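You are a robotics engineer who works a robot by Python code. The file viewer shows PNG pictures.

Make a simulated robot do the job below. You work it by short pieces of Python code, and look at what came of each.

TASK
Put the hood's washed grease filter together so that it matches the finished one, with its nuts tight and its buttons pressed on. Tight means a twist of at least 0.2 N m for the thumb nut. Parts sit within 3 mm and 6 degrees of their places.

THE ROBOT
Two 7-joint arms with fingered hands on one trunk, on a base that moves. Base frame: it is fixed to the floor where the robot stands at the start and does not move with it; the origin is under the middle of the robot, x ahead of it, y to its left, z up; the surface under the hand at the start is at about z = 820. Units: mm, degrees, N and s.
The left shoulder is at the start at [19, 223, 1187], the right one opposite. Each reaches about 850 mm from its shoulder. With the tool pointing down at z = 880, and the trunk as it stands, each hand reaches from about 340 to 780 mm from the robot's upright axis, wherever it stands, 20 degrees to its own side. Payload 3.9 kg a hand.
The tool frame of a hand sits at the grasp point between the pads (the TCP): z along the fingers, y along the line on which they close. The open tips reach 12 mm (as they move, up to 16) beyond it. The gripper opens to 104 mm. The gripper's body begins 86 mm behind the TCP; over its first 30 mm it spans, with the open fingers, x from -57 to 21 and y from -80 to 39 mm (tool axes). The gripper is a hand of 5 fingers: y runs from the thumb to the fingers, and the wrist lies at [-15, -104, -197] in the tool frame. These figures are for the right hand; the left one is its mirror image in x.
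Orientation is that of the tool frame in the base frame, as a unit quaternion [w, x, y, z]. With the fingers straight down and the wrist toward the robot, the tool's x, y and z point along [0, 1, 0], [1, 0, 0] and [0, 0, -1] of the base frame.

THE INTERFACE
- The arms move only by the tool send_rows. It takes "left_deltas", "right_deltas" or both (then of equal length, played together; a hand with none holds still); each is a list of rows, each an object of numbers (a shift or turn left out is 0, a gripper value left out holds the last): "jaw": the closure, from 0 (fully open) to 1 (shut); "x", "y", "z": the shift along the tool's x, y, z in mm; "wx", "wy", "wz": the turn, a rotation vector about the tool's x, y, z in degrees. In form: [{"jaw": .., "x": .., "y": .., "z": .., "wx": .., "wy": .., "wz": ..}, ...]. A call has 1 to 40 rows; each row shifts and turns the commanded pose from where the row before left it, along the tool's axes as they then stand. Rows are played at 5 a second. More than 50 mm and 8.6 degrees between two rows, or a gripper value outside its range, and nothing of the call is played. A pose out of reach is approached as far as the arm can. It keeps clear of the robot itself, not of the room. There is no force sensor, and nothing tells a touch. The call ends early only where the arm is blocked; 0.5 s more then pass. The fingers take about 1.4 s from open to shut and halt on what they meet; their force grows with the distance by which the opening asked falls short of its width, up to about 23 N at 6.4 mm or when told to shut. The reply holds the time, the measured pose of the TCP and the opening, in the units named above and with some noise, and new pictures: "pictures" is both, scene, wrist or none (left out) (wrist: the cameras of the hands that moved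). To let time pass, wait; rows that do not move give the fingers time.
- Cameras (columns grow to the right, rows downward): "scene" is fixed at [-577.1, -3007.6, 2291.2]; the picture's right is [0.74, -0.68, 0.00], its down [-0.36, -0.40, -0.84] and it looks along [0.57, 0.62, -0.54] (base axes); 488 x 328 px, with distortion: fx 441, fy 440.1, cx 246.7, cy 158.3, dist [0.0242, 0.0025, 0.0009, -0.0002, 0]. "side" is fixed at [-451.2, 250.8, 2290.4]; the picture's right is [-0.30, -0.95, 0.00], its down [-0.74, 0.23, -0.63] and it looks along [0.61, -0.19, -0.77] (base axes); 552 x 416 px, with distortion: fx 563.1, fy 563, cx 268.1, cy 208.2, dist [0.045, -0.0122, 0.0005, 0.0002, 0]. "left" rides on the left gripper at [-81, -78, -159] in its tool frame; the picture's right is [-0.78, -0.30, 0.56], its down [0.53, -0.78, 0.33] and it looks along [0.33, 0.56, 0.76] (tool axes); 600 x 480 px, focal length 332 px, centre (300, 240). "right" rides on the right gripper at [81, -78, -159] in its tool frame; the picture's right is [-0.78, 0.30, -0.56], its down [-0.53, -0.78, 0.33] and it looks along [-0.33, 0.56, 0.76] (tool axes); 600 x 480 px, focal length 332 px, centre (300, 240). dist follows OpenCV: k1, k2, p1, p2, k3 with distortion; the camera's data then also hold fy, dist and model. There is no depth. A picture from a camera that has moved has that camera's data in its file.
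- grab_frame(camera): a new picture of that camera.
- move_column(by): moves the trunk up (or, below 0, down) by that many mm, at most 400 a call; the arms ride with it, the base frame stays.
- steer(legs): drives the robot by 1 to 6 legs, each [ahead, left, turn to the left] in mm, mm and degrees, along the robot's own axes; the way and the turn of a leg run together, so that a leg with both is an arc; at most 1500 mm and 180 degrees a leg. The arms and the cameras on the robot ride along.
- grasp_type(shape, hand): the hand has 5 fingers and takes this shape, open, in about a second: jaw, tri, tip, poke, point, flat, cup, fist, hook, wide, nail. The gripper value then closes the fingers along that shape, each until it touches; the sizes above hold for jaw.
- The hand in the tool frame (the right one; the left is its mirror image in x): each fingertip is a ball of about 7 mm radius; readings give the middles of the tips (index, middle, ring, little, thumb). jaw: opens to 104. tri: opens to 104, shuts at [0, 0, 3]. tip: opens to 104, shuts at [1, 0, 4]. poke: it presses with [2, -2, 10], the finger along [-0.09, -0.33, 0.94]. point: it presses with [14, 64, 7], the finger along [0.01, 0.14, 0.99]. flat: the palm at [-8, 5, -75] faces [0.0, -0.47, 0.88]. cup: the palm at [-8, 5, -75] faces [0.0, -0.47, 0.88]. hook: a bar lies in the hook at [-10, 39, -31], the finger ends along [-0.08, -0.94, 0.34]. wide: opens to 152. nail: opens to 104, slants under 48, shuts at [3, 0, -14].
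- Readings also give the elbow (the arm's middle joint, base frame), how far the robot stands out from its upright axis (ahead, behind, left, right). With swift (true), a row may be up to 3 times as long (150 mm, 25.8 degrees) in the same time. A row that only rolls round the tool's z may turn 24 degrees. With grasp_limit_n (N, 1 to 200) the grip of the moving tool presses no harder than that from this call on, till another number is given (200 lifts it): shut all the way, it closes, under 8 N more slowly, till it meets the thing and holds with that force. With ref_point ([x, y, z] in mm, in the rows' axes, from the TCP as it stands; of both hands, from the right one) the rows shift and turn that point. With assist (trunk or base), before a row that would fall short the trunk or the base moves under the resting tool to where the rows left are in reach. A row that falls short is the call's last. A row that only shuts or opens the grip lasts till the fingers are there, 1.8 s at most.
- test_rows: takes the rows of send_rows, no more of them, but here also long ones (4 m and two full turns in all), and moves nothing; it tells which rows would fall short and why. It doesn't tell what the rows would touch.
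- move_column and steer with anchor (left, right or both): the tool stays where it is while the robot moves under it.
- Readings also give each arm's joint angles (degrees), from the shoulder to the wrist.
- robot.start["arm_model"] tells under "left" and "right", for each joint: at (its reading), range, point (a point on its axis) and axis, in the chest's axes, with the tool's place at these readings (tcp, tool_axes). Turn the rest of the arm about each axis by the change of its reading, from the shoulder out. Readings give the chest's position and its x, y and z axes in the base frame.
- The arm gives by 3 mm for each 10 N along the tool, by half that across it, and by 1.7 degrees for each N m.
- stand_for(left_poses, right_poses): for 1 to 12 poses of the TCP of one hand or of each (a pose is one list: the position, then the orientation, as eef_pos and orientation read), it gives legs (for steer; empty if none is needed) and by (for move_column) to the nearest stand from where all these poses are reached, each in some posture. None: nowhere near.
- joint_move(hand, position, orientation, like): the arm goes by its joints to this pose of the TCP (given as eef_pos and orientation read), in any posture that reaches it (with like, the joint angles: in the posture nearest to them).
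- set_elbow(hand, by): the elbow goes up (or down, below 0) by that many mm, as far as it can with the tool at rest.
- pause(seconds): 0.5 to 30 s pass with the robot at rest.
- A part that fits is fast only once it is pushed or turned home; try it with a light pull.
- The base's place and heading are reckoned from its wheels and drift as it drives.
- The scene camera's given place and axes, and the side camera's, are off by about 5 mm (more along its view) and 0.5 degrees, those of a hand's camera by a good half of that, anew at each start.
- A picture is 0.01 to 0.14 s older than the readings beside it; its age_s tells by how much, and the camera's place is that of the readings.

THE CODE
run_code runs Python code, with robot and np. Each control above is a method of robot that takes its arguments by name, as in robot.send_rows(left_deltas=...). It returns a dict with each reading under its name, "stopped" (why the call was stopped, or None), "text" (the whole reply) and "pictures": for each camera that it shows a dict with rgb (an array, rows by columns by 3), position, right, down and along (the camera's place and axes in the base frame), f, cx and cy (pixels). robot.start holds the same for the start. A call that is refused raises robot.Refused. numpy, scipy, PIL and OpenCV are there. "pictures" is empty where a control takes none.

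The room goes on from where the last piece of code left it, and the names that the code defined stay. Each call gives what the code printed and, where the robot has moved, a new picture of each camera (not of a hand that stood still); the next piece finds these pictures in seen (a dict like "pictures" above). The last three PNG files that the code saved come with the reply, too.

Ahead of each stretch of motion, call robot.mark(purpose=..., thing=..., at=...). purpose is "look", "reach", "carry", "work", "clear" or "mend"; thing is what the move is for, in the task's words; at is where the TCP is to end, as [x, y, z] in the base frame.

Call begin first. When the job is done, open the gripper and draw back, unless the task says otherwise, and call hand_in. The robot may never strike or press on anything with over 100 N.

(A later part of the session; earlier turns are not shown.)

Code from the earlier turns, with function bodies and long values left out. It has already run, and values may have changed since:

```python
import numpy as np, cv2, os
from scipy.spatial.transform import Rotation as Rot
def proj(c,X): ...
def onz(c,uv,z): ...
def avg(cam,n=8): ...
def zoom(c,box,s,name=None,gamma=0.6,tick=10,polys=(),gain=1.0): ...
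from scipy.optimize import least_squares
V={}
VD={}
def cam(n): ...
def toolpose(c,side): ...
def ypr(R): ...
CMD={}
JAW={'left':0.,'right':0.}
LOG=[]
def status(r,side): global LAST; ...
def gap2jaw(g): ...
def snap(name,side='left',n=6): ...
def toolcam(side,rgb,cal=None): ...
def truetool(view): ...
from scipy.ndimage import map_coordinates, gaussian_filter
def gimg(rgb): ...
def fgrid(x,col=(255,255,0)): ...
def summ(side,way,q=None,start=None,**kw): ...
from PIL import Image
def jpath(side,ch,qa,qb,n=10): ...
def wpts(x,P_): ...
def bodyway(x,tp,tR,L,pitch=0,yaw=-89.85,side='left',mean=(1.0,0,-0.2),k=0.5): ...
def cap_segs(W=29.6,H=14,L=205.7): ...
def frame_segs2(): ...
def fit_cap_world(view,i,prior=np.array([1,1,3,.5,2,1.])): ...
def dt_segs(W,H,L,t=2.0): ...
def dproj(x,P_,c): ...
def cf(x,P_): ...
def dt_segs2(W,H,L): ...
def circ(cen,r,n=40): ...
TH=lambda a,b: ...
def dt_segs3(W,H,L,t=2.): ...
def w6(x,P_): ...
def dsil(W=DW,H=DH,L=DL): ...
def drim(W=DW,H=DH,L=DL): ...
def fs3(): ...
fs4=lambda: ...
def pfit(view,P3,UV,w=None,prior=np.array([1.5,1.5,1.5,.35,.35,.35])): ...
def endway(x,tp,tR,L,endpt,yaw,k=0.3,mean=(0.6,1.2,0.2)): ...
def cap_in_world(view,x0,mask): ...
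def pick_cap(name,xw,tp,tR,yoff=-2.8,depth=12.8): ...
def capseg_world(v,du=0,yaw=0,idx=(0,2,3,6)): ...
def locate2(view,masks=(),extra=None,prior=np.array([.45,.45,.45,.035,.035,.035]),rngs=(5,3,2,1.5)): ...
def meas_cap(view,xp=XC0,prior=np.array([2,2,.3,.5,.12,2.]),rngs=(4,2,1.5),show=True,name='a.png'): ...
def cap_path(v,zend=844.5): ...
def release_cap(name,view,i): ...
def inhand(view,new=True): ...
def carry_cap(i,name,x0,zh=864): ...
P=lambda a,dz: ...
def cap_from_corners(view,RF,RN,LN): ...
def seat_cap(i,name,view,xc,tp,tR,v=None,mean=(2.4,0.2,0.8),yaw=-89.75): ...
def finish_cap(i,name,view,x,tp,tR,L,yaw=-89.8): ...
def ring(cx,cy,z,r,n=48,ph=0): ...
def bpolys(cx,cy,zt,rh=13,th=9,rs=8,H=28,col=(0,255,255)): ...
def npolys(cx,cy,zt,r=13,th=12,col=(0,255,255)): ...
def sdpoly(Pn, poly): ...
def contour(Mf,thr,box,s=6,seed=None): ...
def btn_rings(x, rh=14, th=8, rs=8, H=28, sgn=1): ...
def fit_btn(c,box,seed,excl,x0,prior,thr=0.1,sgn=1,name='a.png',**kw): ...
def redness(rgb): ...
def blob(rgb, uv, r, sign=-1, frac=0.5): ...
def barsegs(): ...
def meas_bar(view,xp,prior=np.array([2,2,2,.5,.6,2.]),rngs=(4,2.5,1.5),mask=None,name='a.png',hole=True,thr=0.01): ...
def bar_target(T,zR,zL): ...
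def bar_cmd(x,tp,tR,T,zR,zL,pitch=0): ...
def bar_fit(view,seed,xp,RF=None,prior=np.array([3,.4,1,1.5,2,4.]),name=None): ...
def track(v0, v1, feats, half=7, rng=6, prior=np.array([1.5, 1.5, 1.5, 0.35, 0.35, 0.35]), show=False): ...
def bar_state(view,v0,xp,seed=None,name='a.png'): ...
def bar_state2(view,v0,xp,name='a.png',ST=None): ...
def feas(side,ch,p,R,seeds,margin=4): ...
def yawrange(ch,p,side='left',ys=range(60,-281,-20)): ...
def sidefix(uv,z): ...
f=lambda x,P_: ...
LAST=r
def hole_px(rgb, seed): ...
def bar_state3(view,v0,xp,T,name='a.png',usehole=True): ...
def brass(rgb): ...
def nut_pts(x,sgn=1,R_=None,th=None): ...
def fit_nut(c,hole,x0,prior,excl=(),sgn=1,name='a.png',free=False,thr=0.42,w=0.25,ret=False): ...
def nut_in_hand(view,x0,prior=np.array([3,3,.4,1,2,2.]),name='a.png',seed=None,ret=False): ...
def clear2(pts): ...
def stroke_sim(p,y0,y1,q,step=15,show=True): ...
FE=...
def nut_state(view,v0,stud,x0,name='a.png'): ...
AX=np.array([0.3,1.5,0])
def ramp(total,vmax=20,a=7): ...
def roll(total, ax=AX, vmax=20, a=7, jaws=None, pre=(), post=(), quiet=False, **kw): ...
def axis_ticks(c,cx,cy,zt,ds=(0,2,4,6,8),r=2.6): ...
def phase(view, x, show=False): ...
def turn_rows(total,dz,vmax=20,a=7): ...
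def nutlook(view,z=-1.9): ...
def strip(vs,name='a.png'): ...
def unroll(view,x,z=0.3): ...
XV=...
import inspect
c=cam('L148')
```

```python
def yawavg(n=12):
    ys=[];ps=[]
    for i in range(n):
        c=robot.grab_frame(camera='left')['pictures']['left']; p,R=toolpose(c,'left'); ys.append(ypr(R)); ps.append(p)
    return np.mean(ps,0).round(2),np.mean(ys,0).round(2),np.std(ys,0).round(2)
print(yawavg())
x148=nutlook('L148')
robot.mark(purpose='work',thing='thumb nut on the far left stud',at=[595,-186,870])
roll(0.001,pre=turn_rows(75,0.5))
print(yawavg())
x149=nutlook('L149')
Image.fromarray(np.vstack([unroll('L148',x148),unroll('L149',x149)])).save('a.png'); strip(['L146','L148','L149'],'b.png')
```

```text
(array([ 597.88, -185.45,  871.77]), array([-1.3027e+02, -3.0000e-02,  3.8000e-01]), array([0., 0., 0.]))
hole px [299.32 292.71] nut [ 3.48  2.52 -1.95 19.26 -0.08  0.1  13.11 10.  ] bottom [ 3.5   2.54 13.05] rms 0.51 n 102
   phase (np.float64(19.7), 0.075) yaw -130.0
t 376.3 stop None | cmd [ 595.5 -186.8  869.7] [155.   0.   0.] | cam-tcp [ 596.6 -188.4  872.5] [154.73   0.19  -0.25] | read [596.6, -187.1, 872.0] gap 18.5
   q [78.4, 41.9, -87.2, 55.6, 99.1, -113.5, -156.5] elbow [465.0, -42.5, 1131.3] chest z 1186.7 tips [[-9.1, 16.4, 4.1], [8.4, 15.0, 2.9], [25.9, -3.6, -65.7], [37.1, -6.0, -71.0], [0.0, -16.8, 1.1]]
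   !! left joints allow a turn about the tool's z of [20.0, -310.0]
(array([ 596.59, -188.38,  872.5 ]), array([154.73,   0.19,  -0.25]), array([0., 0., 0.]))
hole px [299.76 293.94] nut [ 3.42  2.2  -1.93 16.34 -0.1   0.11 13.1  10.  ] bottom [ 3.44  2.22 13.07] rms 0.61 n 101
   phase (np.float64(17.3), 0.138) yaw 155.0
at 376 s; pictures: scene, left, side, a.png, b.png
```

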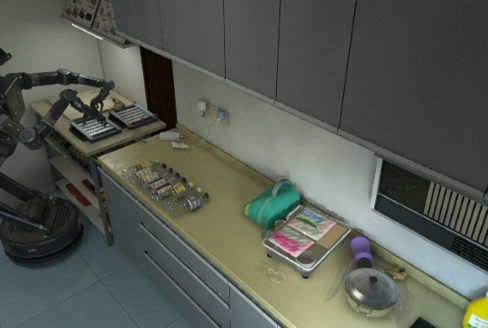

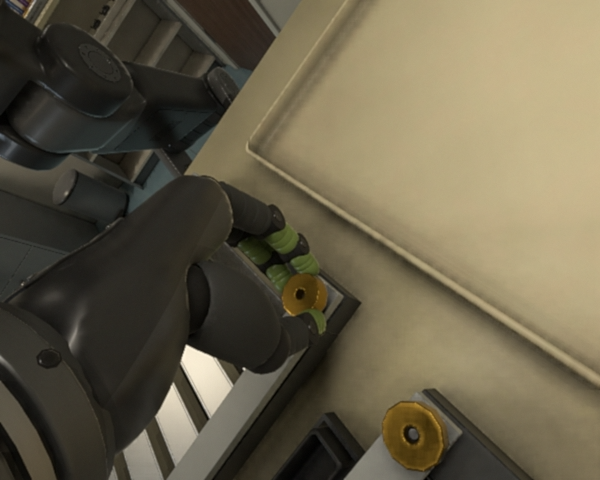

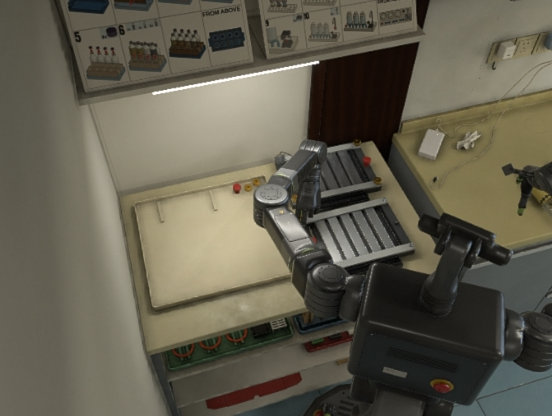

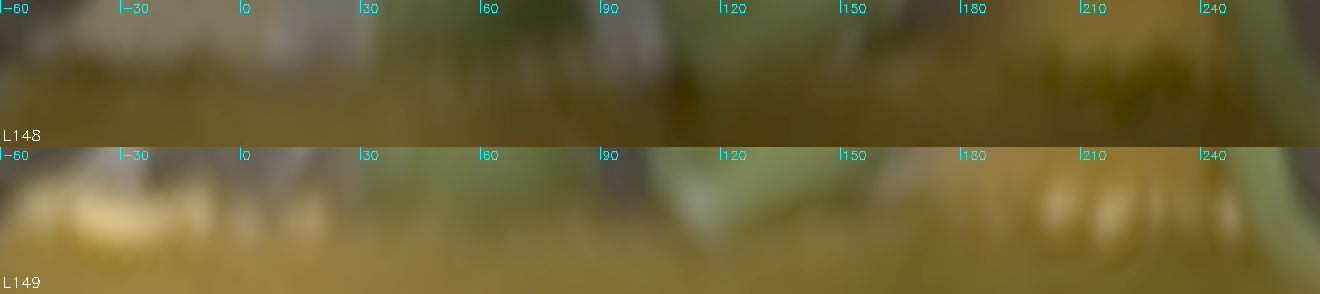

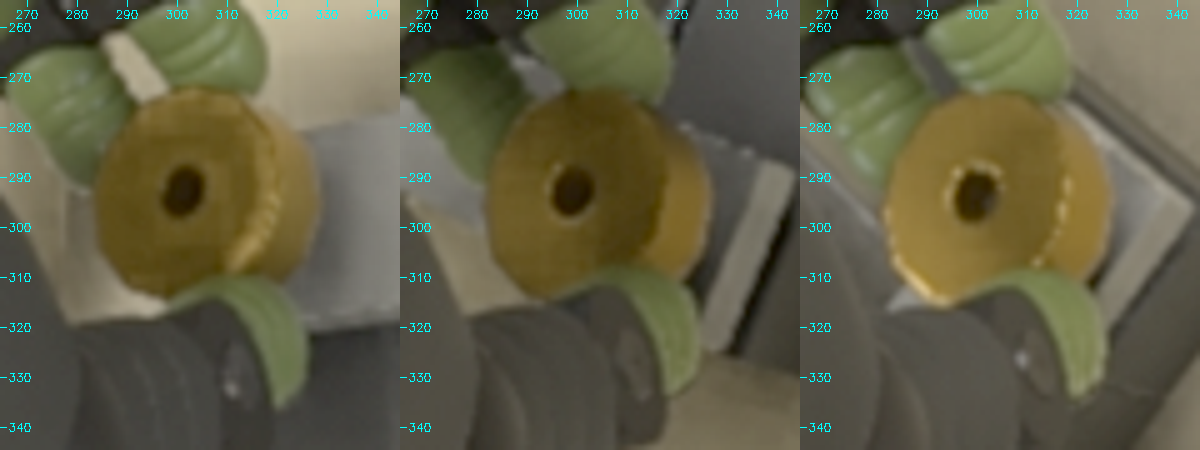

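```python
snap('L149',n=16)
Image.fromarray(np.hstack([zoom(cam(v),(286,280,314,308),14,None,gamma=0.45,tick=10) for v in ['L144','L149']]+[zoom(cam('L149'),(398,420,426,448),14,None,gamma=0.45,tick=10)])).save('b.png')
Image.fromarray(np.hstack([zoom(cam(v),(270,250,370,350),7,None,gamma=0.6,tick=10) for v in ['L144','L149']])).save('a.png')
print(FE)
for v in ['L138','L139','L140','L141','L142','L143','L144','L145','L146','L147','L148','L149']:
    if v in V: 
        p,R=toolpose(V[v],'left'); print(v,V[v]['rd']['t'],p.round(1),ypr(R).round(1),VD.get(v))
```

```text
[array([ 682.82667955, -198.43888974,  875.        ]), array([ 672.57780418, -185.3999858 ,  828.        ]), array([ 660.82883211, -242.0683907 ,  848.        ]), array([ 629.78532424, -242.32393053,  842.        ]), array([ 582.80200835, -231.28166475,  852.        ]), array([ 583.04261105, -260.10105105,  852.        ]), array([ 583.01315678, -273.76468216,  852.        ]), array([ 581.7925837, -302.9094352,  852.       ]), array([ 509.51725503, -182.60280271,  877.        ]), array([ 582.10083611, -176.53745699,  854.        ]), array([ 877.57652217, -204.51700141,  875.        ]), array([ 776.61445814, -202.04651427,  877.        ]), array([ 859.14965637, -246.24714777,  852.        ]), array([ 629.80605991, -310.95600055,  844.        ]), array([ 582.8390102 , -209.50639984,  850.        ])]
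L138 356.0 [ 592.5 -188.1  878.8] [ 0.1 -0.2 -0.1] [ 0.12882237 -1.83565428  0.12164814 -0.08343488 -0.02674545 -0.16242049]
L139 356.7 [ 593.1 -185.7  876. ] [ 0.1 -0.2 -0. ] [ 1.02276419e+00 -2.28113886e+00 -4.91644630e-01 -9.50586365e-02
 -1.43862291e-01  1.50400603e-03]
L140 357.6 [ 591.6 -187.8  873.4] [ 0.1 -0.2 -0.1] [-0.07455864 -1.4773127   0.90559686 -0.18238968 -0.06309737 -0.05186291]
L141 358.5 [ 594.  -186.8  873.5] [-0.  -0.2 -0.1] [ 0.760002   -0.60177641  0.4333758  -0.17594553 -0.20199523  0.13495081]
L142 360.3 [ 595.2 -184.9  872.7] [-89.9  -0.3   0.4] None
L143 361.7 [ 597.  -184.1  872.2] [-1.349e+02  1.000e-01  1.000e-01] None
L144 365.5 [ 598.  -187.5  869.8] [ 1.502e+02  2.000e-01 -1.000e-01] None
L145 370.1 [ 593.5 -187.1  872.2] [20.  -0.1 -0.5] None
L146 372.1 [ 594.1 -186.7  872.3] [19.9 -0.1 -0.3] None
L147 374.7 [ 597.9 -185.4  871.8] [-130.3   -0.     0.4] None
L148 374.7 [ 597.9 -185.4  871.8] [-130.3   -0.     0.4] None
L149 376.3 [ 596.6 -188.4  872.5] [154.7   0.2  -0.2] None
at 376 s; pictures: b.png, a.png
```

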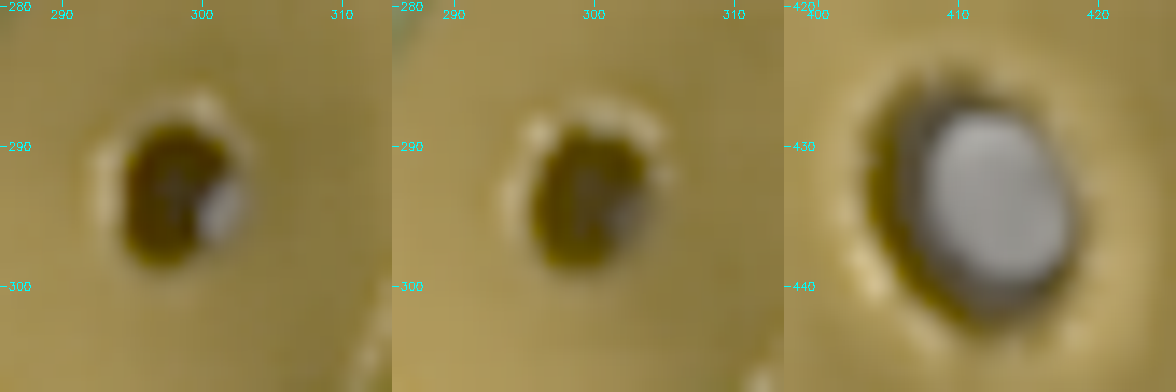

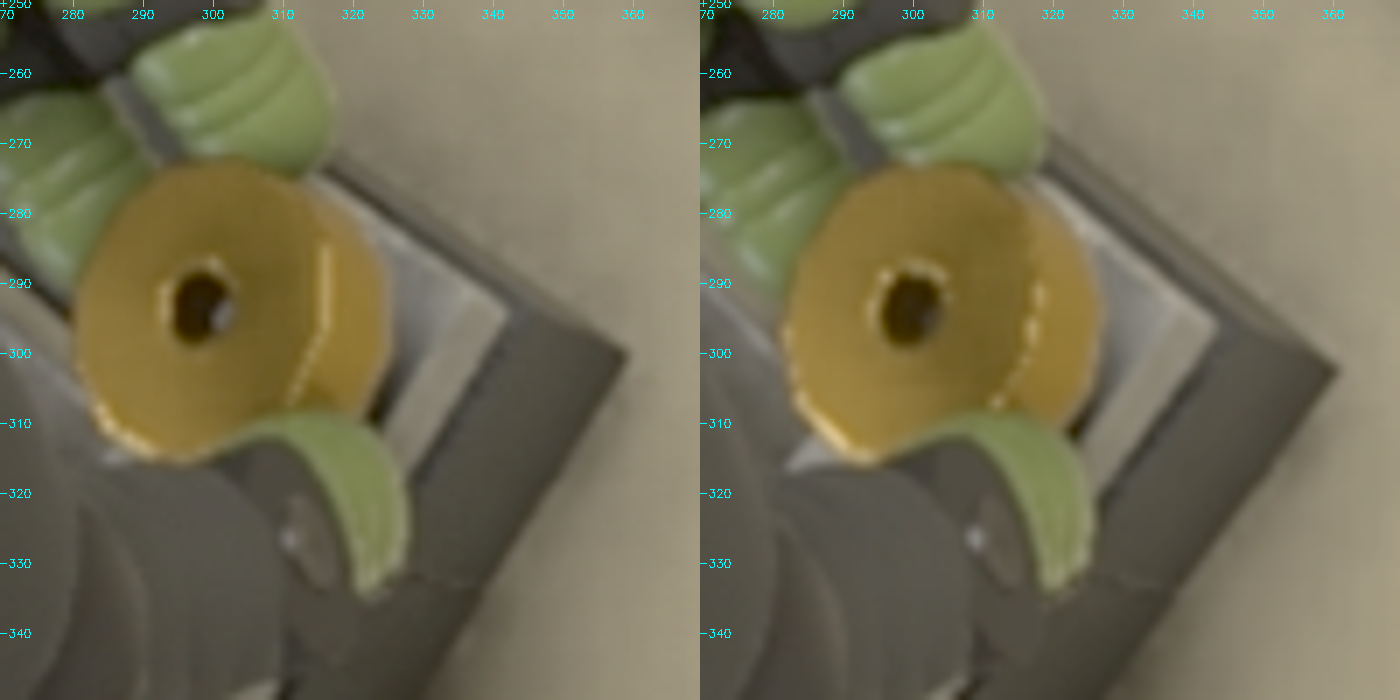

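```python
Image.fromarray(np.hstack([zoom(cam(v),(220,120,600,480),2,None,gamma=0.7,tick=20) for v in ['L144','L149']])).save('a.png')
```

```text
at 376 s; pictures: a.png
```

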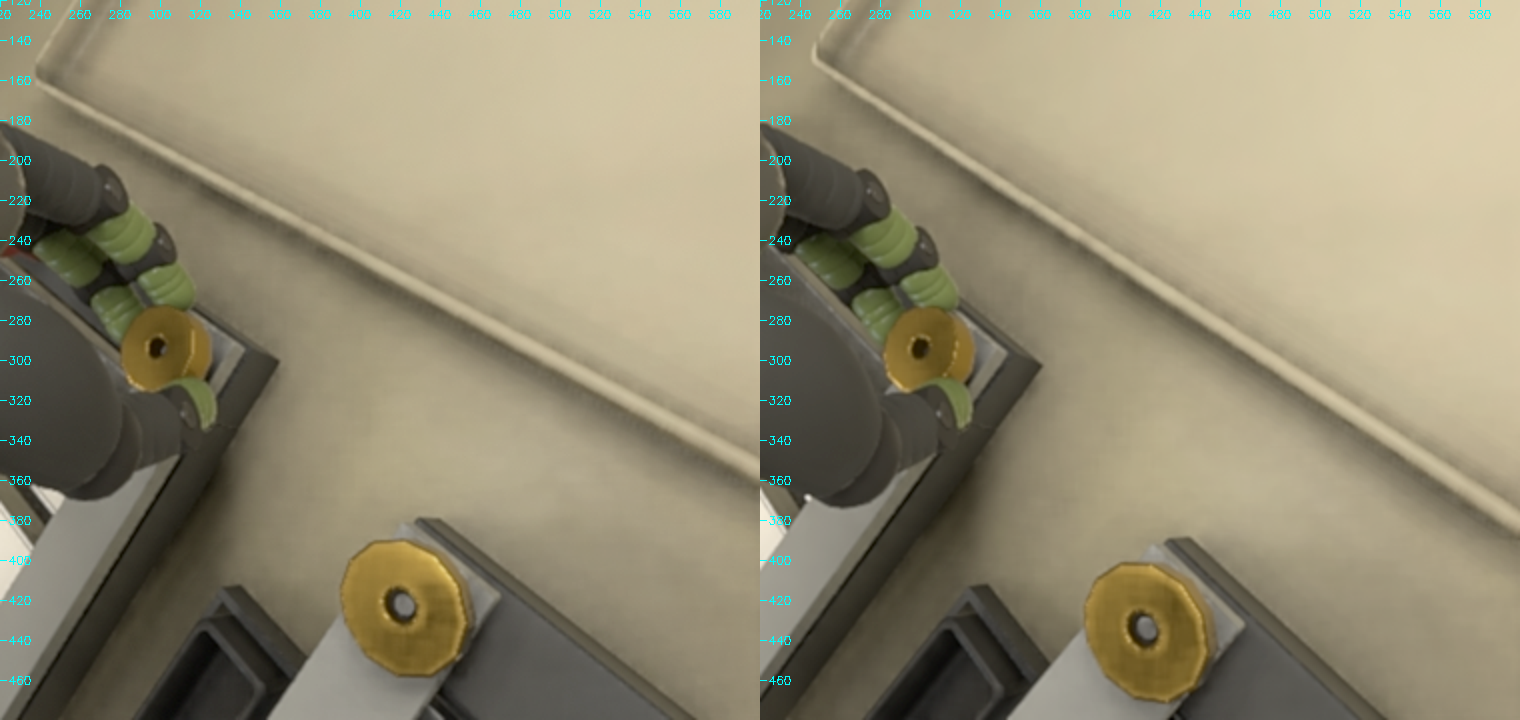

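```python
c0=cam('L144')
F144=[onz(c0,np.array(u,float),z) for u,z in [((357,301),826),((342,295),852),((240,158),847),((338,414),826),((326,430),842),((434,381),830),((420,423),872),((468,417),855),((360,462),838),((312,349),852),((421,382),855),((395,412),872),((440,452),868)]]
VD['L144']=np.zeros(6)
tp,tR=track('L144','L149',F144,half=6,rng=5)
def holepx(view,u0):
    c=cam(view); g=gaussian_filter(c['rgb'].astype(float).mean(-1),1.5); i0,j0=int(u0[0])-6,int(u0[1])-6; sub=g[j0:j0+13,i0:i0+13]; j,i=np.unravel_index(sub.argmin(),sub.shape)
    return blob(c['rgb'],(i0+i,j0+j),7,frac=0.5)[0]
def on_axis(c,u,xy):
    s=least_squares(lambda z:proj(c,np.array([[xy[0],xy[1],z[0]]]))[0]-u,[873.]); return s.x[0].round(2),s.fun.round(2)
ims=[]
for v in ['L144','L149']:
    x,b,im=nut_in_hand(v,np.array([2.5,2,-2.5,0,0,0.]),prior=np.array([3,3,3,1,.2,.2]),name=None,ret=True); ims.append(im)
    tp,tR=truetool(v); top=tp+tR@x[:3]; u=proj(cam(v),top[None])[0]; print(v,'top',top.round(2),'px',u.round(2),'on z=873.5',onz(cam(v),u,873.5).round(2))
Image.fromarray(np.hstack(ims)).save('a.png')
```

```text
tracked 12 of 13 rms 0.56 max 1.7 tool [ 597.11 -188.04  869.3 ] [154.57  -0.17  -0.22] cmd-true [-1.6  1.3  0.4]
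hole px [297.91 293.27] nut [ 1.6  -0.05 -7.33 25.97 -0.06  0.08 13.1  10.  ] bottom [ 1.62 -0.03  7.67] rms 0.93 n 113
L144 top [ 597.2  -188.93  877.12] px [297.3 293. ] on z=873.5 [ 594.62 -189.61  873.5 ]
hole px [299.76 293.92] nut [ 1.99  0.54 -4.88 15.49 -0.07  0.07 13.1  10.  ] bottom [ 2.01  0.55 10.12] rms 0.61 n 100
L149 top [ 595.77 -189.63  874.17] px [298.85 293.41] on z=873.5 [ 595.31 -189.78  873.5 ]
at 376 s; pictures: a.png
```

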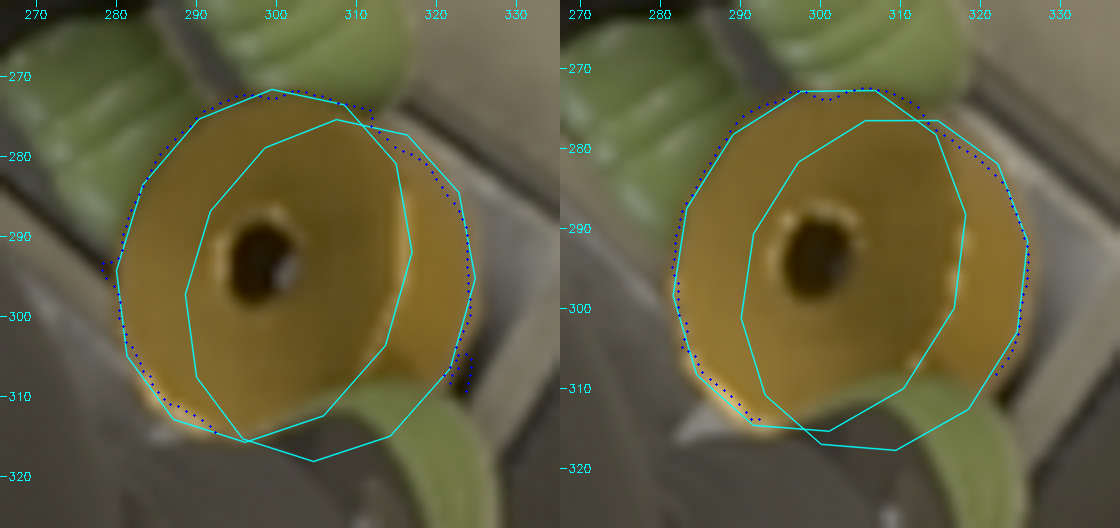

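```python
for l in LOG[-15:]: print(l[1]['t'],'cmd',l[4][0].round(1),'cam',l[2].round(1),'read',l[1]['left_eef_pos'])
c0=cam('L144')
def tr_list(v0,v1,feats,half=6,rng=5):
    c0=cam(v0); c1=cam(v1); s=4
    g0=gimg(c0['rgb']).mean(-1).astype(np.float32); g1=gimg(c1['rgb']).mean(-1).astype(np.float32); out=[]
    def patch(g,c,X,h):
        u0=proj(c0,np.array([X]))[0]; n=2*h*s+1
        cs=np.array([onz(c0,u0+d,X[2]) for d in ([-h,-h],[h,-h],[h,h],[-h,h])]); q=proj(c,cs).astype(np.float32)
        Hm=cv2.getPerspectiveTransform(np.float32([[0,0],[n-1,0],[n-1,n-1],[0,n-1]]),q)
        return cv2.warpPerspective(g,Hm,(n,n),flags=cv2.INTER_CUBIC|cv2.WARP_INVERSE_MAP,borderMode=cv2.BORDER_REPLICATE),Hm
    for X in feats:
        X=np.array(X,float); a,_=patch(g0,c0,X,half); b,Hm=patch(g1,c1,X,half+rng)
        m=cv2.matchTemplate(b,a,cv2.TM_CCOEFF_NORMED); j,i=np.unravel_index(m.argmax(),m.shape)
        if min(i,j)==0 or max(i,j)==m.shape[0]-1: print('edge'); continue
        di=0.5*(m[j,i-1]-m[j,i+1])/(m[j,i-1]-2*m[j,i]+m[j,i+1]); dj=0.5*(m[j-1,i]-m[j+1,i])/(m[j-1,i]-2*m[j,i]+m[j+1,i])
        w=Hm@[i+di+half*s,j+dj+half*s,1]; u=w[:2]/w[2]; print(proj(c0,X[None])[0].round(1),'m',m.max().round(3),'res',(u-proj(c1,X[None])[0]).round(2))
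tr_list('L144','L149',F144+[onz(c0,np.array([298.,293.5]),873.5),onz(c0,np.array([283.,305.]),873.5)])
tr_list('L144','L149',[onz(c0,np.array([299.,293.5]),873.5)],half=18)
```

```text
350.5 cmd [747.4 -63.2 840.3] cam [748.7 -63.6 841.1] read [749.3, -62.5, 839.9]
353.4 cmd [ 594.9 -178.8  890.2] cam [ 594.6 -179.4  892. ] read [594.6, -178.9, 890.5]
354.5 cmd [ 591.8 -187.5  882.5] cam [ 591.9 -189.   882.3] read [591.4, -188.5, 882.3]
356.0 cmd [ 591.8 -187.5  878.5] cam [ 592.5 -188.1  878.8] read [593.7, -186.7, 879.0]
356.7 cmd [ 590.9 -187.7  875.5] cam [ 593.1 -185.7  876. ] read [593.4, -186.7, 874.8]
357.6 cmd [ 590.1 -188.6  872.5] cam [ 591.6 -187.8  873.4] read [592.9, -186.5, 872.8]
358.5 cmd [ 592.5 -186.7  869.8] cam [ 594.  -186.8  873.5] read [593.3, -187.2, 873.0]
360.3 cmd [ 593.7 -184.9  869.8] cam [ 595.2 -184.9  872.7] read [596.3, -184.6, 872.4]
361.7 cmd [ 594.8 -185.1  869.8] cam [ 597.  -184.1  872.2] read [595.6, -185.3, 872.0]
363.7 cmd [ 594.8 -185.1  869.8] cam [ 597.3 -183.4  872.3] read [595.9, -185.0, 871.6]
365.5 cmd [ 595.4 -186.9  869.8] cam [ 598.  -187.5  869.8] read [597.3, -187.5, 871.0]
370.1 cmd [ 592.7 -187.2  872. ] cam [ 593.5 -187.1  872.2] read [593.0, -185.4, 872.1]
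372.1 cmd [ 592.7 -187.2  872. ] cam [ 594.1 -186.7  872.3] read [594.4, -184.9, 871.4]
374.7 cmd [ 594.7 -185.1  870.2] cam [ 597.9 -185.4  871.8] read [596.0, -184.4, 871.3]
376.3 cmd [ 595.5 -186.8  869.7] cam [ 596.6 -188.4  872.5] read [596.6, -187.1, 872.0]
[357. 301.] m 0.994 res [-0.23 -0.09]
[342. 295.] m 0.973 res [0.12 0.08]
[240. 158.] m 0.953 res [ 0.09 -0.09]
[338. 414.] m 0.992 res [ 0.09 -0.04]
[326. 430.] m 0.982 res [-0.04  0.18]
[434. 381.] m 0.939 res [-0.95  0.58]
[420. 423.] m 0.968 res [-0.06 -0.3 ]
[468. 417.] m 0.981 res [ 0.01 -0.4 ]
[360. 462.] m 0.996 res [0.43 0.21]
[312. 349.] m 0.955 res [ 0.32 -0.11]
[421. 382.] m 0.879 res [ 0.36 -0.32]
[395. 412.] m 0.803 res [-0.12  0.37]
[440. 452.] m 0.917 res [-1.55  1.38]
[298.  293.5] m 0.933 res [0.56 0.95]
[283. 305.] m 0.812 res [2.79 2.79]
[299.  293.5] m 0.914 res [0.76 0.63]
at 376 s; pictures: none, as the robot has not moved
```

```python
q=np.array(LAST['left_joint angles']); p=CMD['left'][0]
qe=stroke_sim(p,-205,95,q,step=20)
for tot in (-230,-260,-290,-305):
    rows=[dict(wz=float(w)) for w in ramp(tot,22,8)]
    print(tot,robot.test_rows(left_deltas=rows,ref_point=[0.3,1.5,0])['text'][:400])
print(robot.start['arm_model']['left'])
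```

```text
-205 q [  78.   41.  -87.   54.   99. -113. -157.] elbow [ 465.  -43. 1126.] tab 127 chest 149 jm 2 err 0.0
   -185 q [  76.   44.  -83.   52.  106. -110. -141.] elbow [ 463.  -28. 1121.] tab 127 chest 153 jm 5 err 0.0
   -165 q [  74.   48.  -80.   55.  112. -103. -125.] elbow [ 4.570e+02 -1.000e+00  1.118e+03] tab 127 chest 162 jm 12 err 0.0
   -145 q [  71.   55.  -77.   61.  117.  -92. -108.] elbow [ 447.   34. 1118.] tab 127 chest 174 jm 23 err 0.0
   -125 q [ 68.  62. -75.  70. 119. -78. -91.] elbow [ 431.   72. 1121.] tab 127 chest 186 jm 37 err 0.0
   -105 q [ 66.  68. -76.  80. 118. -63. -72.] elbow [ 414.  105. 1129.] tab 127 chest 197 jm 46 err 0.0
    -85 q [ 65.  74. -78.  90. 110. -48. -49.] elbow [ 397.  130. 1140.] tab 127 chest 204 jm 54 err 0.0
    -65 q [ 67.  77. -82. 100.  90. -38. -14.] elbow [ 387.  145. 1150.] tab 127 chest 208 jm 44 err 0.0
    -45 q [ 66.  78. -83. 107.  63. -40.  28.] elbow [ 384.  148. 1151.] tab 127 chest 209 jm 37 err 0.0
    -25 q [ 65.  76. -82. 112.  45. -53.  60.] elbow [ 390.  140. 1144.] tab 127 chest 206 jm 32 err 0.0
     -5 q [ 64.  71. -80. 114.  38. -70.  82.] elbow [ 404.  120. 1132.] tab 127 chest 201 jm 30 err 0.0
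     15 q [ 64.  65. -79. 112.  37. -86.  99.] elbow [ 420.   91. 1118.] tab 127 chest 192 jm 29 err 0.0
     35 q [  65.   58.  -77.  106.   40. -100.  114.] elbow [ 433.   59. 1104.] tab 127 chest 180 jm 15 err 0.0
     55 q [  64.   52.  -74.   99.   45. -111.  129.] elbow [ 442.   27. 1092.] tab 127 chest 169 jm 4 err 0.0
     75 q [  71.   48.  -81.   89.   57. -115.  146.] elbow [ 454.   -0. 1108.] tab 127 chest 161 jm 0 err 0.0
     95 q [  78.   45.  -89.   79.   71. -115.  162.] elbow [ 463.  -23. 1126.] tab 127 chest 155 jm 0 err 0.0
-230 every row is in reach
left fingertips at the last pose, as now bent (base frame): [[612.0, -188.0, 866.0], [604.0, -172.0, 867.0], [579.0, -165.0, 936.0], [573.0, -156.0, 941.0], [579.0, -194.0, 868.0]]
-260 every row is in reach
left fingertips at the last pose, as now bent (base frame): [[611.0, -179.0, 866.0], [596.0, -170.0, 867.0], [571.0, -175.0, 936.0], [561.0, -171.0, 941.0], [585.0, -201.0, 868.0]]
-290 every row is in reach
left fingertips at the last pose, as now bent (base frame): [[606.0, -172.0, 866.0], [588.0, -171.0, 867.0], [569.0, -189.0, 936.0], [558.0, -190.0, 941.0], [594.0, -204.0, 868.0]]
-305 every row is in reach
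left fingertips at the last pose, as now bent (base frame): [[602.0, -170.0, 866.0], [584.0, -174.0, 867.0], [571.0, -196.0, 936.0], [560.0, -199.0, 941.0], [599.0, -204.0, 868.0]]
{'at': [66.17, 15.95, -16.21, 93.69, 23.65, -115.34, 18.42], 'range': [[-66.0, 170.0], [-23.0, 147.0], [-147.0, 147.0], [2.0, 144.0], [-164.0, 164.0], [-115.0, 115.0], [-172.0, 172.0]], 'point': [[37.7, 154.1, 0.5], [37.7, 223.6, 0.5], [124.2, 250.6, -37.6], [335.2, 308.2, -109.3], [392.0, 285.8, -31.6], [474.0, 227.1, 147.6], [508.5, 227.1, 104.8]], 'axis': [[0.0, -1.0, 0.0005], [0.4022, 0.0005, 0.9155], [-0.8803, -0.2745, 0.3869], [0.1292, -0.9235, -0.3612], [-0.3988, 0.2851, -0.8716], [-0.2459, -0.9489, -0.1979], [-0.6279, 0.0004, 0.7783]], 'slides': [False, False, False, False, False, False, False], 'tcp': [584.9, 212.0, -46.0], 'tool_axes': [[-0.0001, 1.0, -0.0005], [0.9995, 0.0001, 0.033], [0.033, -0.0005, -0.9995]]}
at 376 s; pictures: scene, side
```

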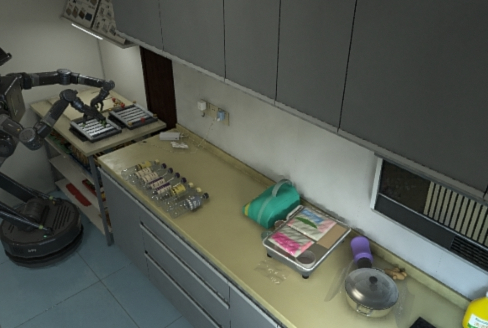

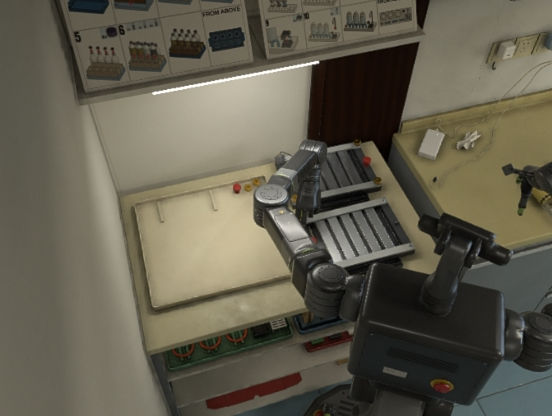

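```python
def stroke(back,fwd,up=0.,down=0.,gap=33,lim=None,vmax=23,a=9):
    g=float(gap2jaw(gap)); rb=[dict(wz=float(w)) for w in ramp(-back,vmax,a)]
    rows=[dict(jaw=g)]+([dict(z=-up)] if up else [])+rb+[dict(jaw=1.)]
    rf=[dict(wz=float(w)) for w in ramp(fwd,vmax,a)]
    if down: rf[-1]['z']=down; 
    return rows+rf
robot.mark(purpose='work',thing='thumb nut on the far left stud',at=[595,-186,871])
rows=stroke(285,285,up=1.5); print(len(rows))
def runrows(rows,ax=AX,**kw):
    rp=[float(a_) for a_ in ax]
    t=robot.test_rows(left_deltas=rows,ref_point=rp)['text']
    if 'every row is in reach' not in t: raise RuntimeError(t)
    r=robot.send_rows(left_deltas=rows,ref_point=rp,**kw)
    p,R=CMD['left']; c_=p+R@ax
    for row in rows:
        c_=c_+R@np.array([row.get('x',0),row.get('y',0),row.get('z',0)]); R=R@Rot.from_rotvec(np.radians([row.get('wx',0),row.get('wy',0),row.get('wz',0)])).as_matrix()
        if 'jaw' in row: JAW['left']=row['jaw']
    CMD['left']=(c_-R@ax,R); status(r,'left')
    if r['stopped']: print(r['text']); raise RuntimeError('stopped')
    return r
k=[i for i,r_ in enumerate(rows) if r_.get('jaw')==1.][0]
runrows(rows[:k+1]); x150=nutlook('L150')
if abs(x150[0]-3)<2.5 and 17<LAST['left_finger_gap']<23:
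    runrows(rows[k+1:]); x151=nutlook('L151'); snap('L151',n=12)
    strip(['L149','L150','L151'],'b.png')
    Image.fromarray(np.hstack([zoom(cam(v),(286,280,314,308),14,None,gamma=0.45,tick=10) for v in ['L144','L149','L151']])).save('a.png')
```

```text
33
t 382.7 stop None | cmd [ 594.  -187.9  871.2] [80.  0.  0.] | cam-tcp [ 597.1 -188.6  872.6] [79.87 -0.22 -0.13] | read [596.2, -188.2, 870.7] gap 19.5
   q [72.8, 47.5, -82.6, 87.9, 59.7, -116.0, 150.4] elbow [458.3, -6.5, 1114.4] chest z 1187.3 tips [[-9.1, 16.4, 4.1], [9.9, 15.7, 4.2], [25.3, -7.6, -60.7], [36.3, -6.8, -65.8], [-0.5, -16.9, 1.4]]
   !! left joints allow a turn about the tool's z of [300.0, -30.0]
hole px [300.06 295.02] nut [ 3.49  0.97 -1.92 10.41 -0.05  0.05 13.1  10.  ] bottom [ 3.5   0.98 13.08] rms 0.64 n 100
   phase (np.float64(7.7), 0.065) yaw 80.0
t 386.5 stop None | cmd [ 595.5 -186.8  871.2] [155.   0.   0.] | cam-tcp [ 597.3 -185.3  872.3] [1.5472e+02 8.0000e-02 2.0000e-01] | read [595.3, -186.5, 870.5] gap 17.3
   q [84.2, 41.5, -99.9, 54.9, 107.5, -109.0, -158.3] elbow [470.1, -44.9, 1149.1] chest z 1188.9 tips [[-9.6, 14.3, 4.0], [9.7, 15.5, 3.0], [25.0, -4.2, -64.9], [36.4, -5.7, -69.9], [-0.9, -14.8, 1.6]]
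   !! left joints allow a turn about the tool's z of [20.0, -140.0]
hole px [300.54 294.45] nut [ 3.15  1.39 -1.9  13.61 -0.05  0.04 13.1  10.  ] bottom [ 3.16  1.41 13.1 ] rms 0.79 n 110
   phase (np.float64(25.2), 0.032) yaw 155.0
at 387 s; pictures: scene, side, b.png, a.png
```

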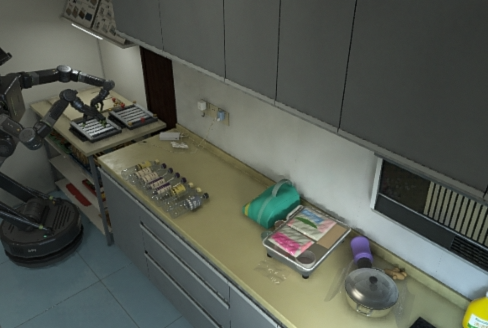

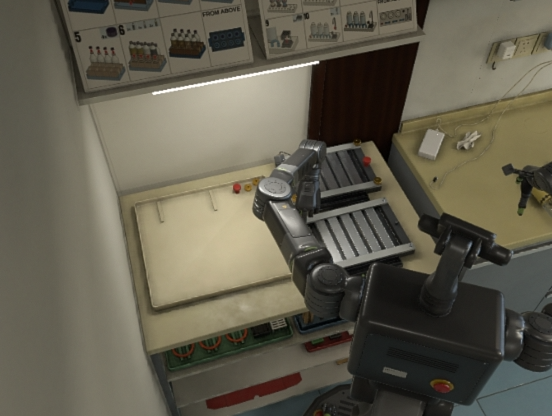

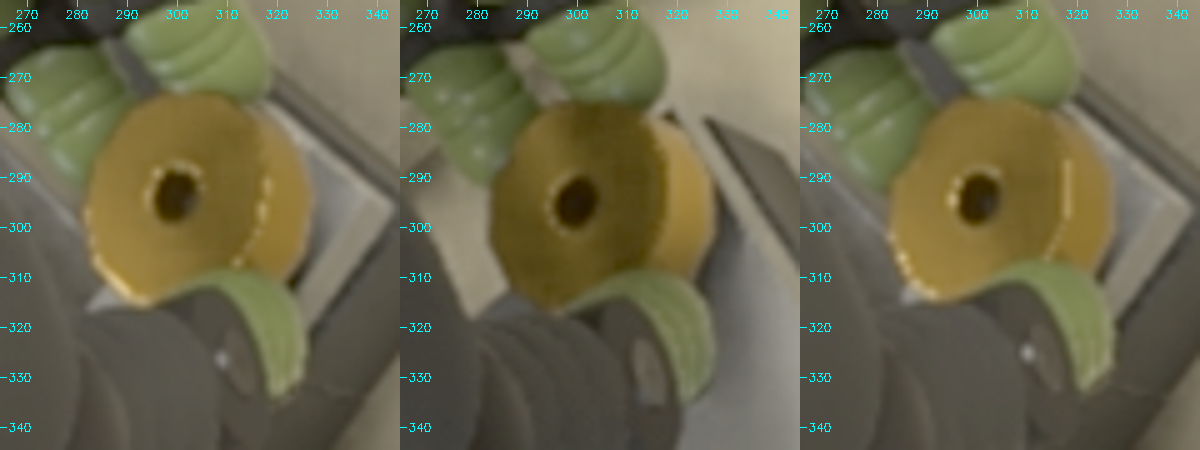

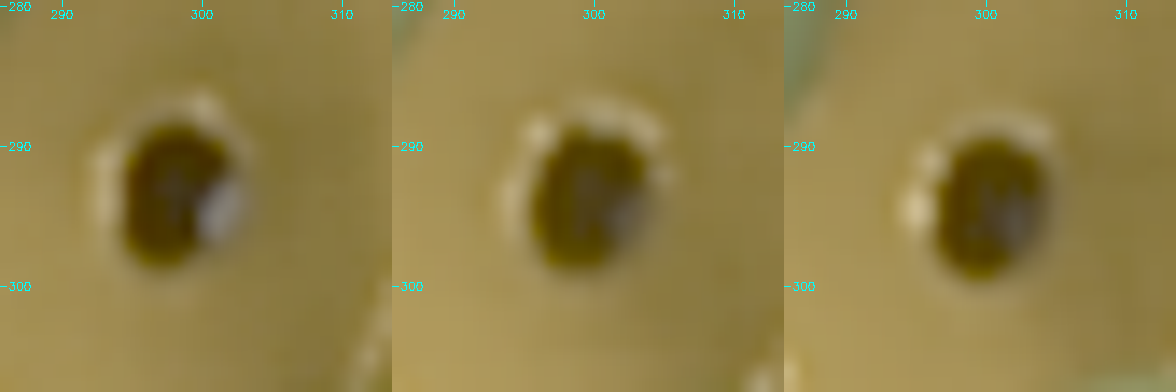

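```python
VD['L149']=np.zeros(6); c0=cam('L149')
F149=[onz(c0,np.array(u,float),z) for u,z in [((358,303),826),((343,296),852),((250,147),847),((328,416),826),((316,430),842),((411,434),872),((460,432),855),((349,463),838),((311,350),852),((415,394),855),((338,296),858)]]
def sink(v0,v1,F,u0,z0=873.5):
    tp,tR=track(v0,v1,F,half=6,rng=6); c0=cam(v0); X=onz(c0,np.array(u0,float),z0)
    d=proj(cam(v1),np.array([X,X-[0,0,1]])); print('px per mm down',(d[1]-d[0]).round(2))
    tr_list(v0,v1,[X],half=7); tr_list(v0,v1,[X+[0,0,0]],half=18)
sink('L149','L151',F149,(299.8,294))
tr_list('L149','L151',F149)
Image.fromarray(np.hstack([zoom(cam(v),(270,250,370,350),7,None,gamma=0.6,tick=10) for v in ['L149','L151']])).save('a.png')
```

```text
tracked 10 of 11 rms 0.09 max 0.2 tool [ 597.03 -188.02  873.34] [1.5474e+02 1.2000e-01 1.0000e-01] cmd-true [-1.5  1.3 -2.1]
px per mm down [0.9  0.33]
[299.8 294. ] m 0.974 res [0.78 0.18]
[299.8 294. ] m 0.922 res [ 0.73 -0.02]
[358. 303.] m 1.0 res [0.02 0.05]
[343. 296.] m 0.994 res [ 0.   -0.11]
[250. 147.] m 0.994 res [0.03 0.16]
[328. 416.] m 0.99 res [ 0.02 -0.04]
[316. 430.] m 0.992 res [-0.15  0.03]
[411. 434.] m 0.99 res [0.16 0.06]
[460. 432.] m 0.992 res [0.03 0.03]
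[349. 463.] m 0.998 res [-0.01 -0.23]
[311. 350.] m 0.953 res [-0.2   0.32]
[415. 394.] m 0.847 res [0.02 0.05]
[338. 296.] m 0.989 res [ 0.07 -0.12]
at 387 s; pictures: a.png
```

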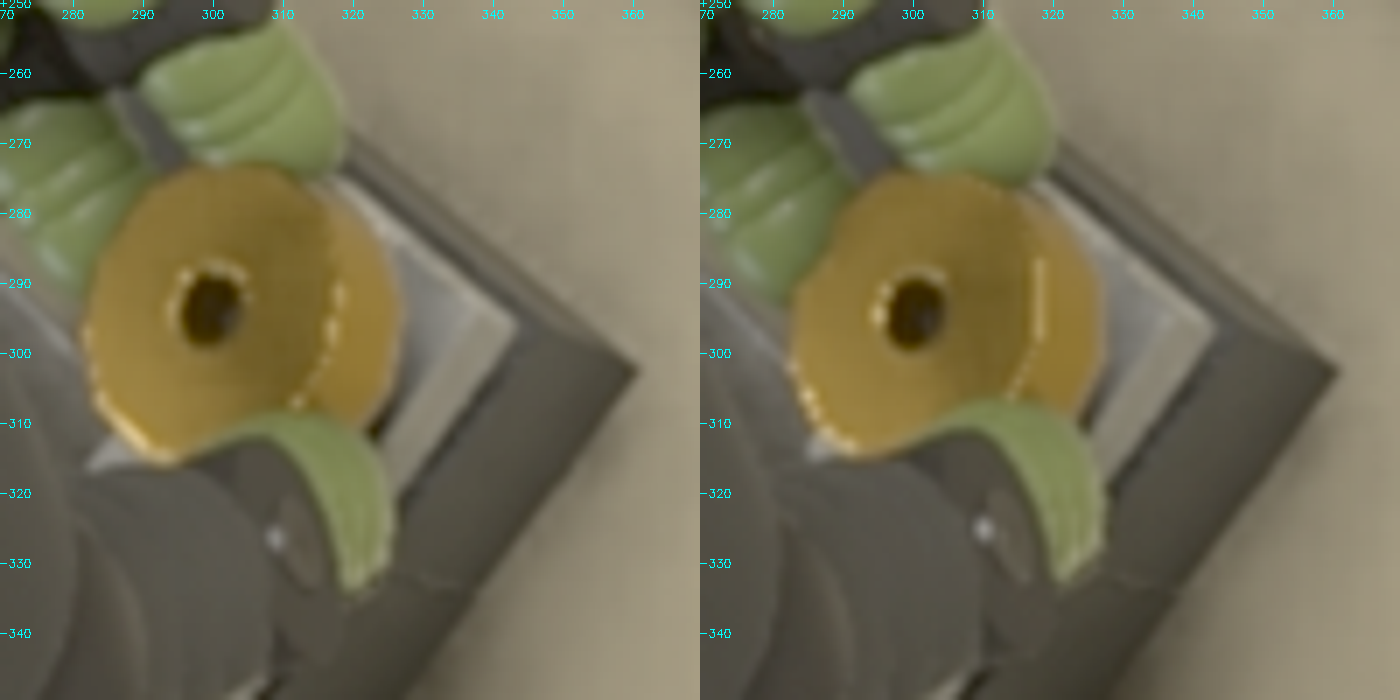

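```python
ims=[]
for v,u0 in (('L151',(411,434)),('L148',(228.5,425))):
    c=cam(v); X=onz(c,np.array(u0,float),872.)
    box=(int(u0[0])-42,int(u0[1])-42,int(u0[0])+42,min(479,int(u0[1])+42))
    Pn=contour(brass(c['rgb']),0.42,box,seed=(int(u0[0])+14,int(u0[1])-10))
    best=None
    for ph in (0,10,20):
        res=lambda x:sdpoly(Pn,proj(c,np.vstack(nut_pts(np.r_[x[:4],0,0],-1,13.1,10.))))
        s=least_squares(lambda x:np.r_[res(x),(x[2]-872)*5],np.r_[X,ph],loss='soft_l1',f_scale=0.4)
        if best is None or s.cost<best.cost: best=s
    x=best.x; print(v,x.round(2),res(x).std().round(2)); u=proj(c,x[None,:3])[0]; print('hole px',u.round(2),'down',(proj(c,x[None,:3]-[0,0,1])[0]-u).round(2))
    b=(int(u[0])-14,int(u[1])-14,int(u[0])+14,int(u[1])+14)
    ims.append(zoom(c,b,18,None,gamma=0.5,tick=10,polys=[(ring(*x[:3],3.9),(0,255,255))]+[(ring(x[0],x[1],x[2]-d,2.2),col) for d,col in ((2,(0,255,0)),(3,(255,255,0)),(4,(255,0,0)))]))
c=cam('L151'); X=onz(c,np.array([300.55,294.4]),873.)
ims.append(zoom(c,(286,280,314,308),18,None,gamma=0.4,tick=10,polys=[(ring(*X,3.9),(0,255,255))]+[(ring(X[0],X[1],X[2]-d,2.2),col) for d,col in ((2,(0,255,0)),(3,(255,255,0)),(4,(255,0,0)))]))
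Image.fromarray(np.hstack(ims)).save('a.png')
```

```text
L151 [ 683.23 -202.42  872.11   -3.72] 0.94
hole px [408.71 434.45] down [ 0.68 -0.27]
L148 [ 688.5  -199.99  872.03   26.31] 0.74
hole px [228.25 425.29] down [ 1.19 -0.16]
at 387 s; pictures: a.png
```

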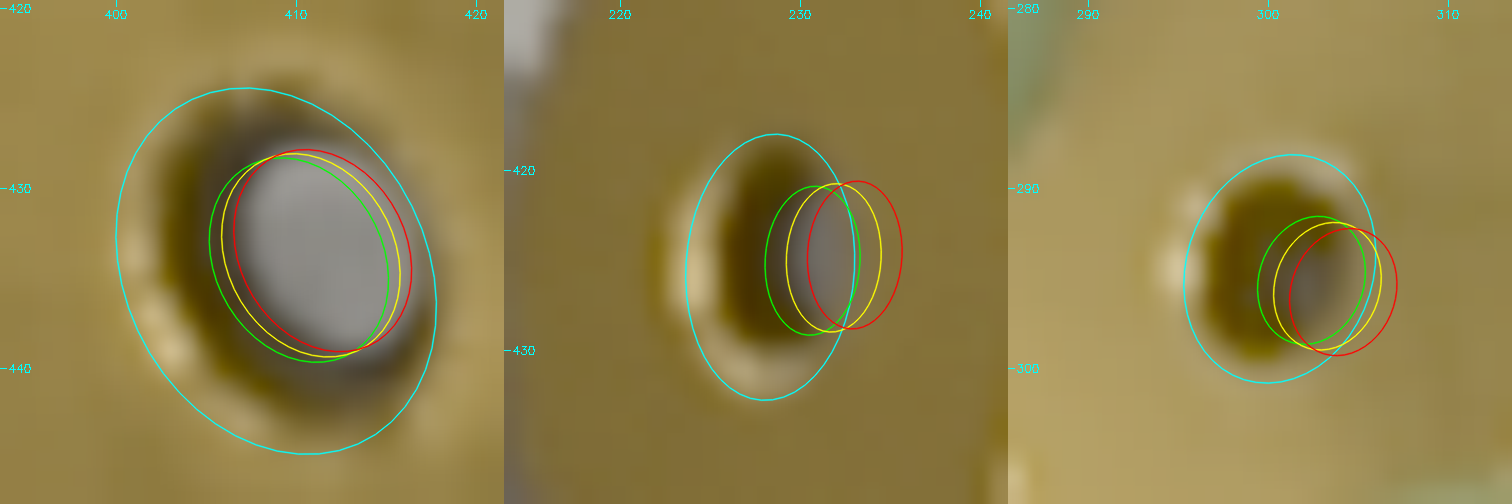

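```python
robot.mark(purpose='work',thing='thumb nut on the far left stud',at=[595,-186,870])
g=float(gap2jaw(33))
rows=[dict(jaw=g)]+[dict(wz=float(w)) for w in ramp(-165,23,9)]+[dict(z=1.0),dict(jaw=1.)]
runrows(rows); x152=nutlook('L152',z=-2); snap('L152',n=12)
if abs(x152[0]-3)<2.5 and 16<LAST['left_finger_gap']<23:
    runrows([dict(wz=float(w)) for w in ramp(120,23,9)]); x153=nutlook('L153'); snap('L153',n=12)
    runrows([dict(wz=float(w)) for w in ramp(45,23,9)]); x154=nutlook('L154'); snap('L154',n=12)
    sink('L151','L154',F149,(300.5,294.3))
    Image.fromarray(np.vstack([np.hstack([zoom(cam(v),(270,260,340,330),8,None,gamma=0.6,tick=10) for v in vs]) for vs in (['L152','L153'],['L151','L154'])])).save('a.png')
```

```text
t 391.9 stop None | cmd [ 592.7 -185.7  870.2] [-40.   0.   0.] | cam-tcp [ 594.1 -185.7  871.3] [-4.012e+01 -4.000e-02  9.000e-02] | read [595.5, -184.9, 870.1] gap 20.0
   q [83.7, 78.4, -102.8, 109.2, 56.8, -39.3, 40.2] elbow [388.0, 145.9, 1168.7] chest z 1187.1 tips [[-9.3, 16.6, 4.2], [7.5, 15.8, 4.2], [23.8, -6.8, -61.2], [35.7, -7.2, -68.0], [-0.4, -16.3, 1.7]]
   !! left joints allow a turn about the tool's z of [180.0, -150.0]
hole px [300.86 293.46] nut [ 2.56  1.74 -2.02 19.57 -0.05  0.08 13.1  10.  ] bottom [ 2.58  1.75 12.98] rms 0.91 n 105
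   phase (np.float64(22.9), 0.13) yaw -40.0
t 394.1 stop None | cmd [ 595.3 -185.6  870.2] [-160.    0.    0.] | cam-tcp [ 598.  -185.1  871.7] [-1.6023e+02 -1.1000e-01  1.2000e-01] | read [596.0, -186.3, 870.3] gap 18.8
   q [81.3, 50.9, -93.9, 57.0, 122.5, -96.2, -123.0] elbow [458.1, 9.3, 1141.8] chest z 1184.9 tips [[-9.3, 16.6, 4.2], [9.9, 16.4, 4.5], [25.0, -4.5, -65.5], [37.1, -5.9, -70.8], [1.4, -16.0, 1.6]]
   !! left joints allow a turn about the tool's z of [60.0, -270.0]
hole px [299.58 294.04] nut [ 2.79  2.43 -1.92 18.37 -0.06  0.02 13.1  10.  ] bottom [ 2.8   2.45 13.08] rms 0.93 n 103
   phase (np.float64(10.3), 0.068) yaw -160.0
t 395.4 stop None | cmd [ 595.5 -186.8  870.2] [155.   0.   0.] | cam-tcp [ 597.5 -188.8  870.2] [ 1.5497e+02 -0.0000e+00 -1.0000e-02] | read [596.1, -187.1, 871.0] gap 18.9
   q [83.9, 41.8, -99.0, 55.3, 107.0, -109.3, -157.7] elbow [469.4, -44.5, 1143.3] chest z 1186.6 tips [[-9.0, 15.7, 4.4], [10.1, 15.2, 3.5], [25.0, -4.5, -65.5], [37.1, -5.9, -70.8], [0.0, -17.5, 1.9]]
   !! left joints allow a turn about the tool's z of [20.0, -310.0]
hole px [299.74 294.31] nut [ 3.43  1.62 -1.92 14.79 -0.07  0.09 13.1  10.  ] bottom [ 3.45  1.63 13.08] rms 0.63 n 99
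   phase (np.float64(17.1), 0.121) yaw 155.0
tracked 7 of 11 rms 0.11 max 0.2 tool [ 596.8  -187.92  872.35] [ 1.551e+02  4.000e-02 -1.100e-01] cmd-true [-1.3  1.2 -2.2]
px per mm down [0.91 0.34]
[300.5 294.3] m 0.949 res [ 0.14 -0.06]
[300.5 294.3] m 0.932 res [0.21 0.07]
at 395 s; pictures: scene, side, a.png
```

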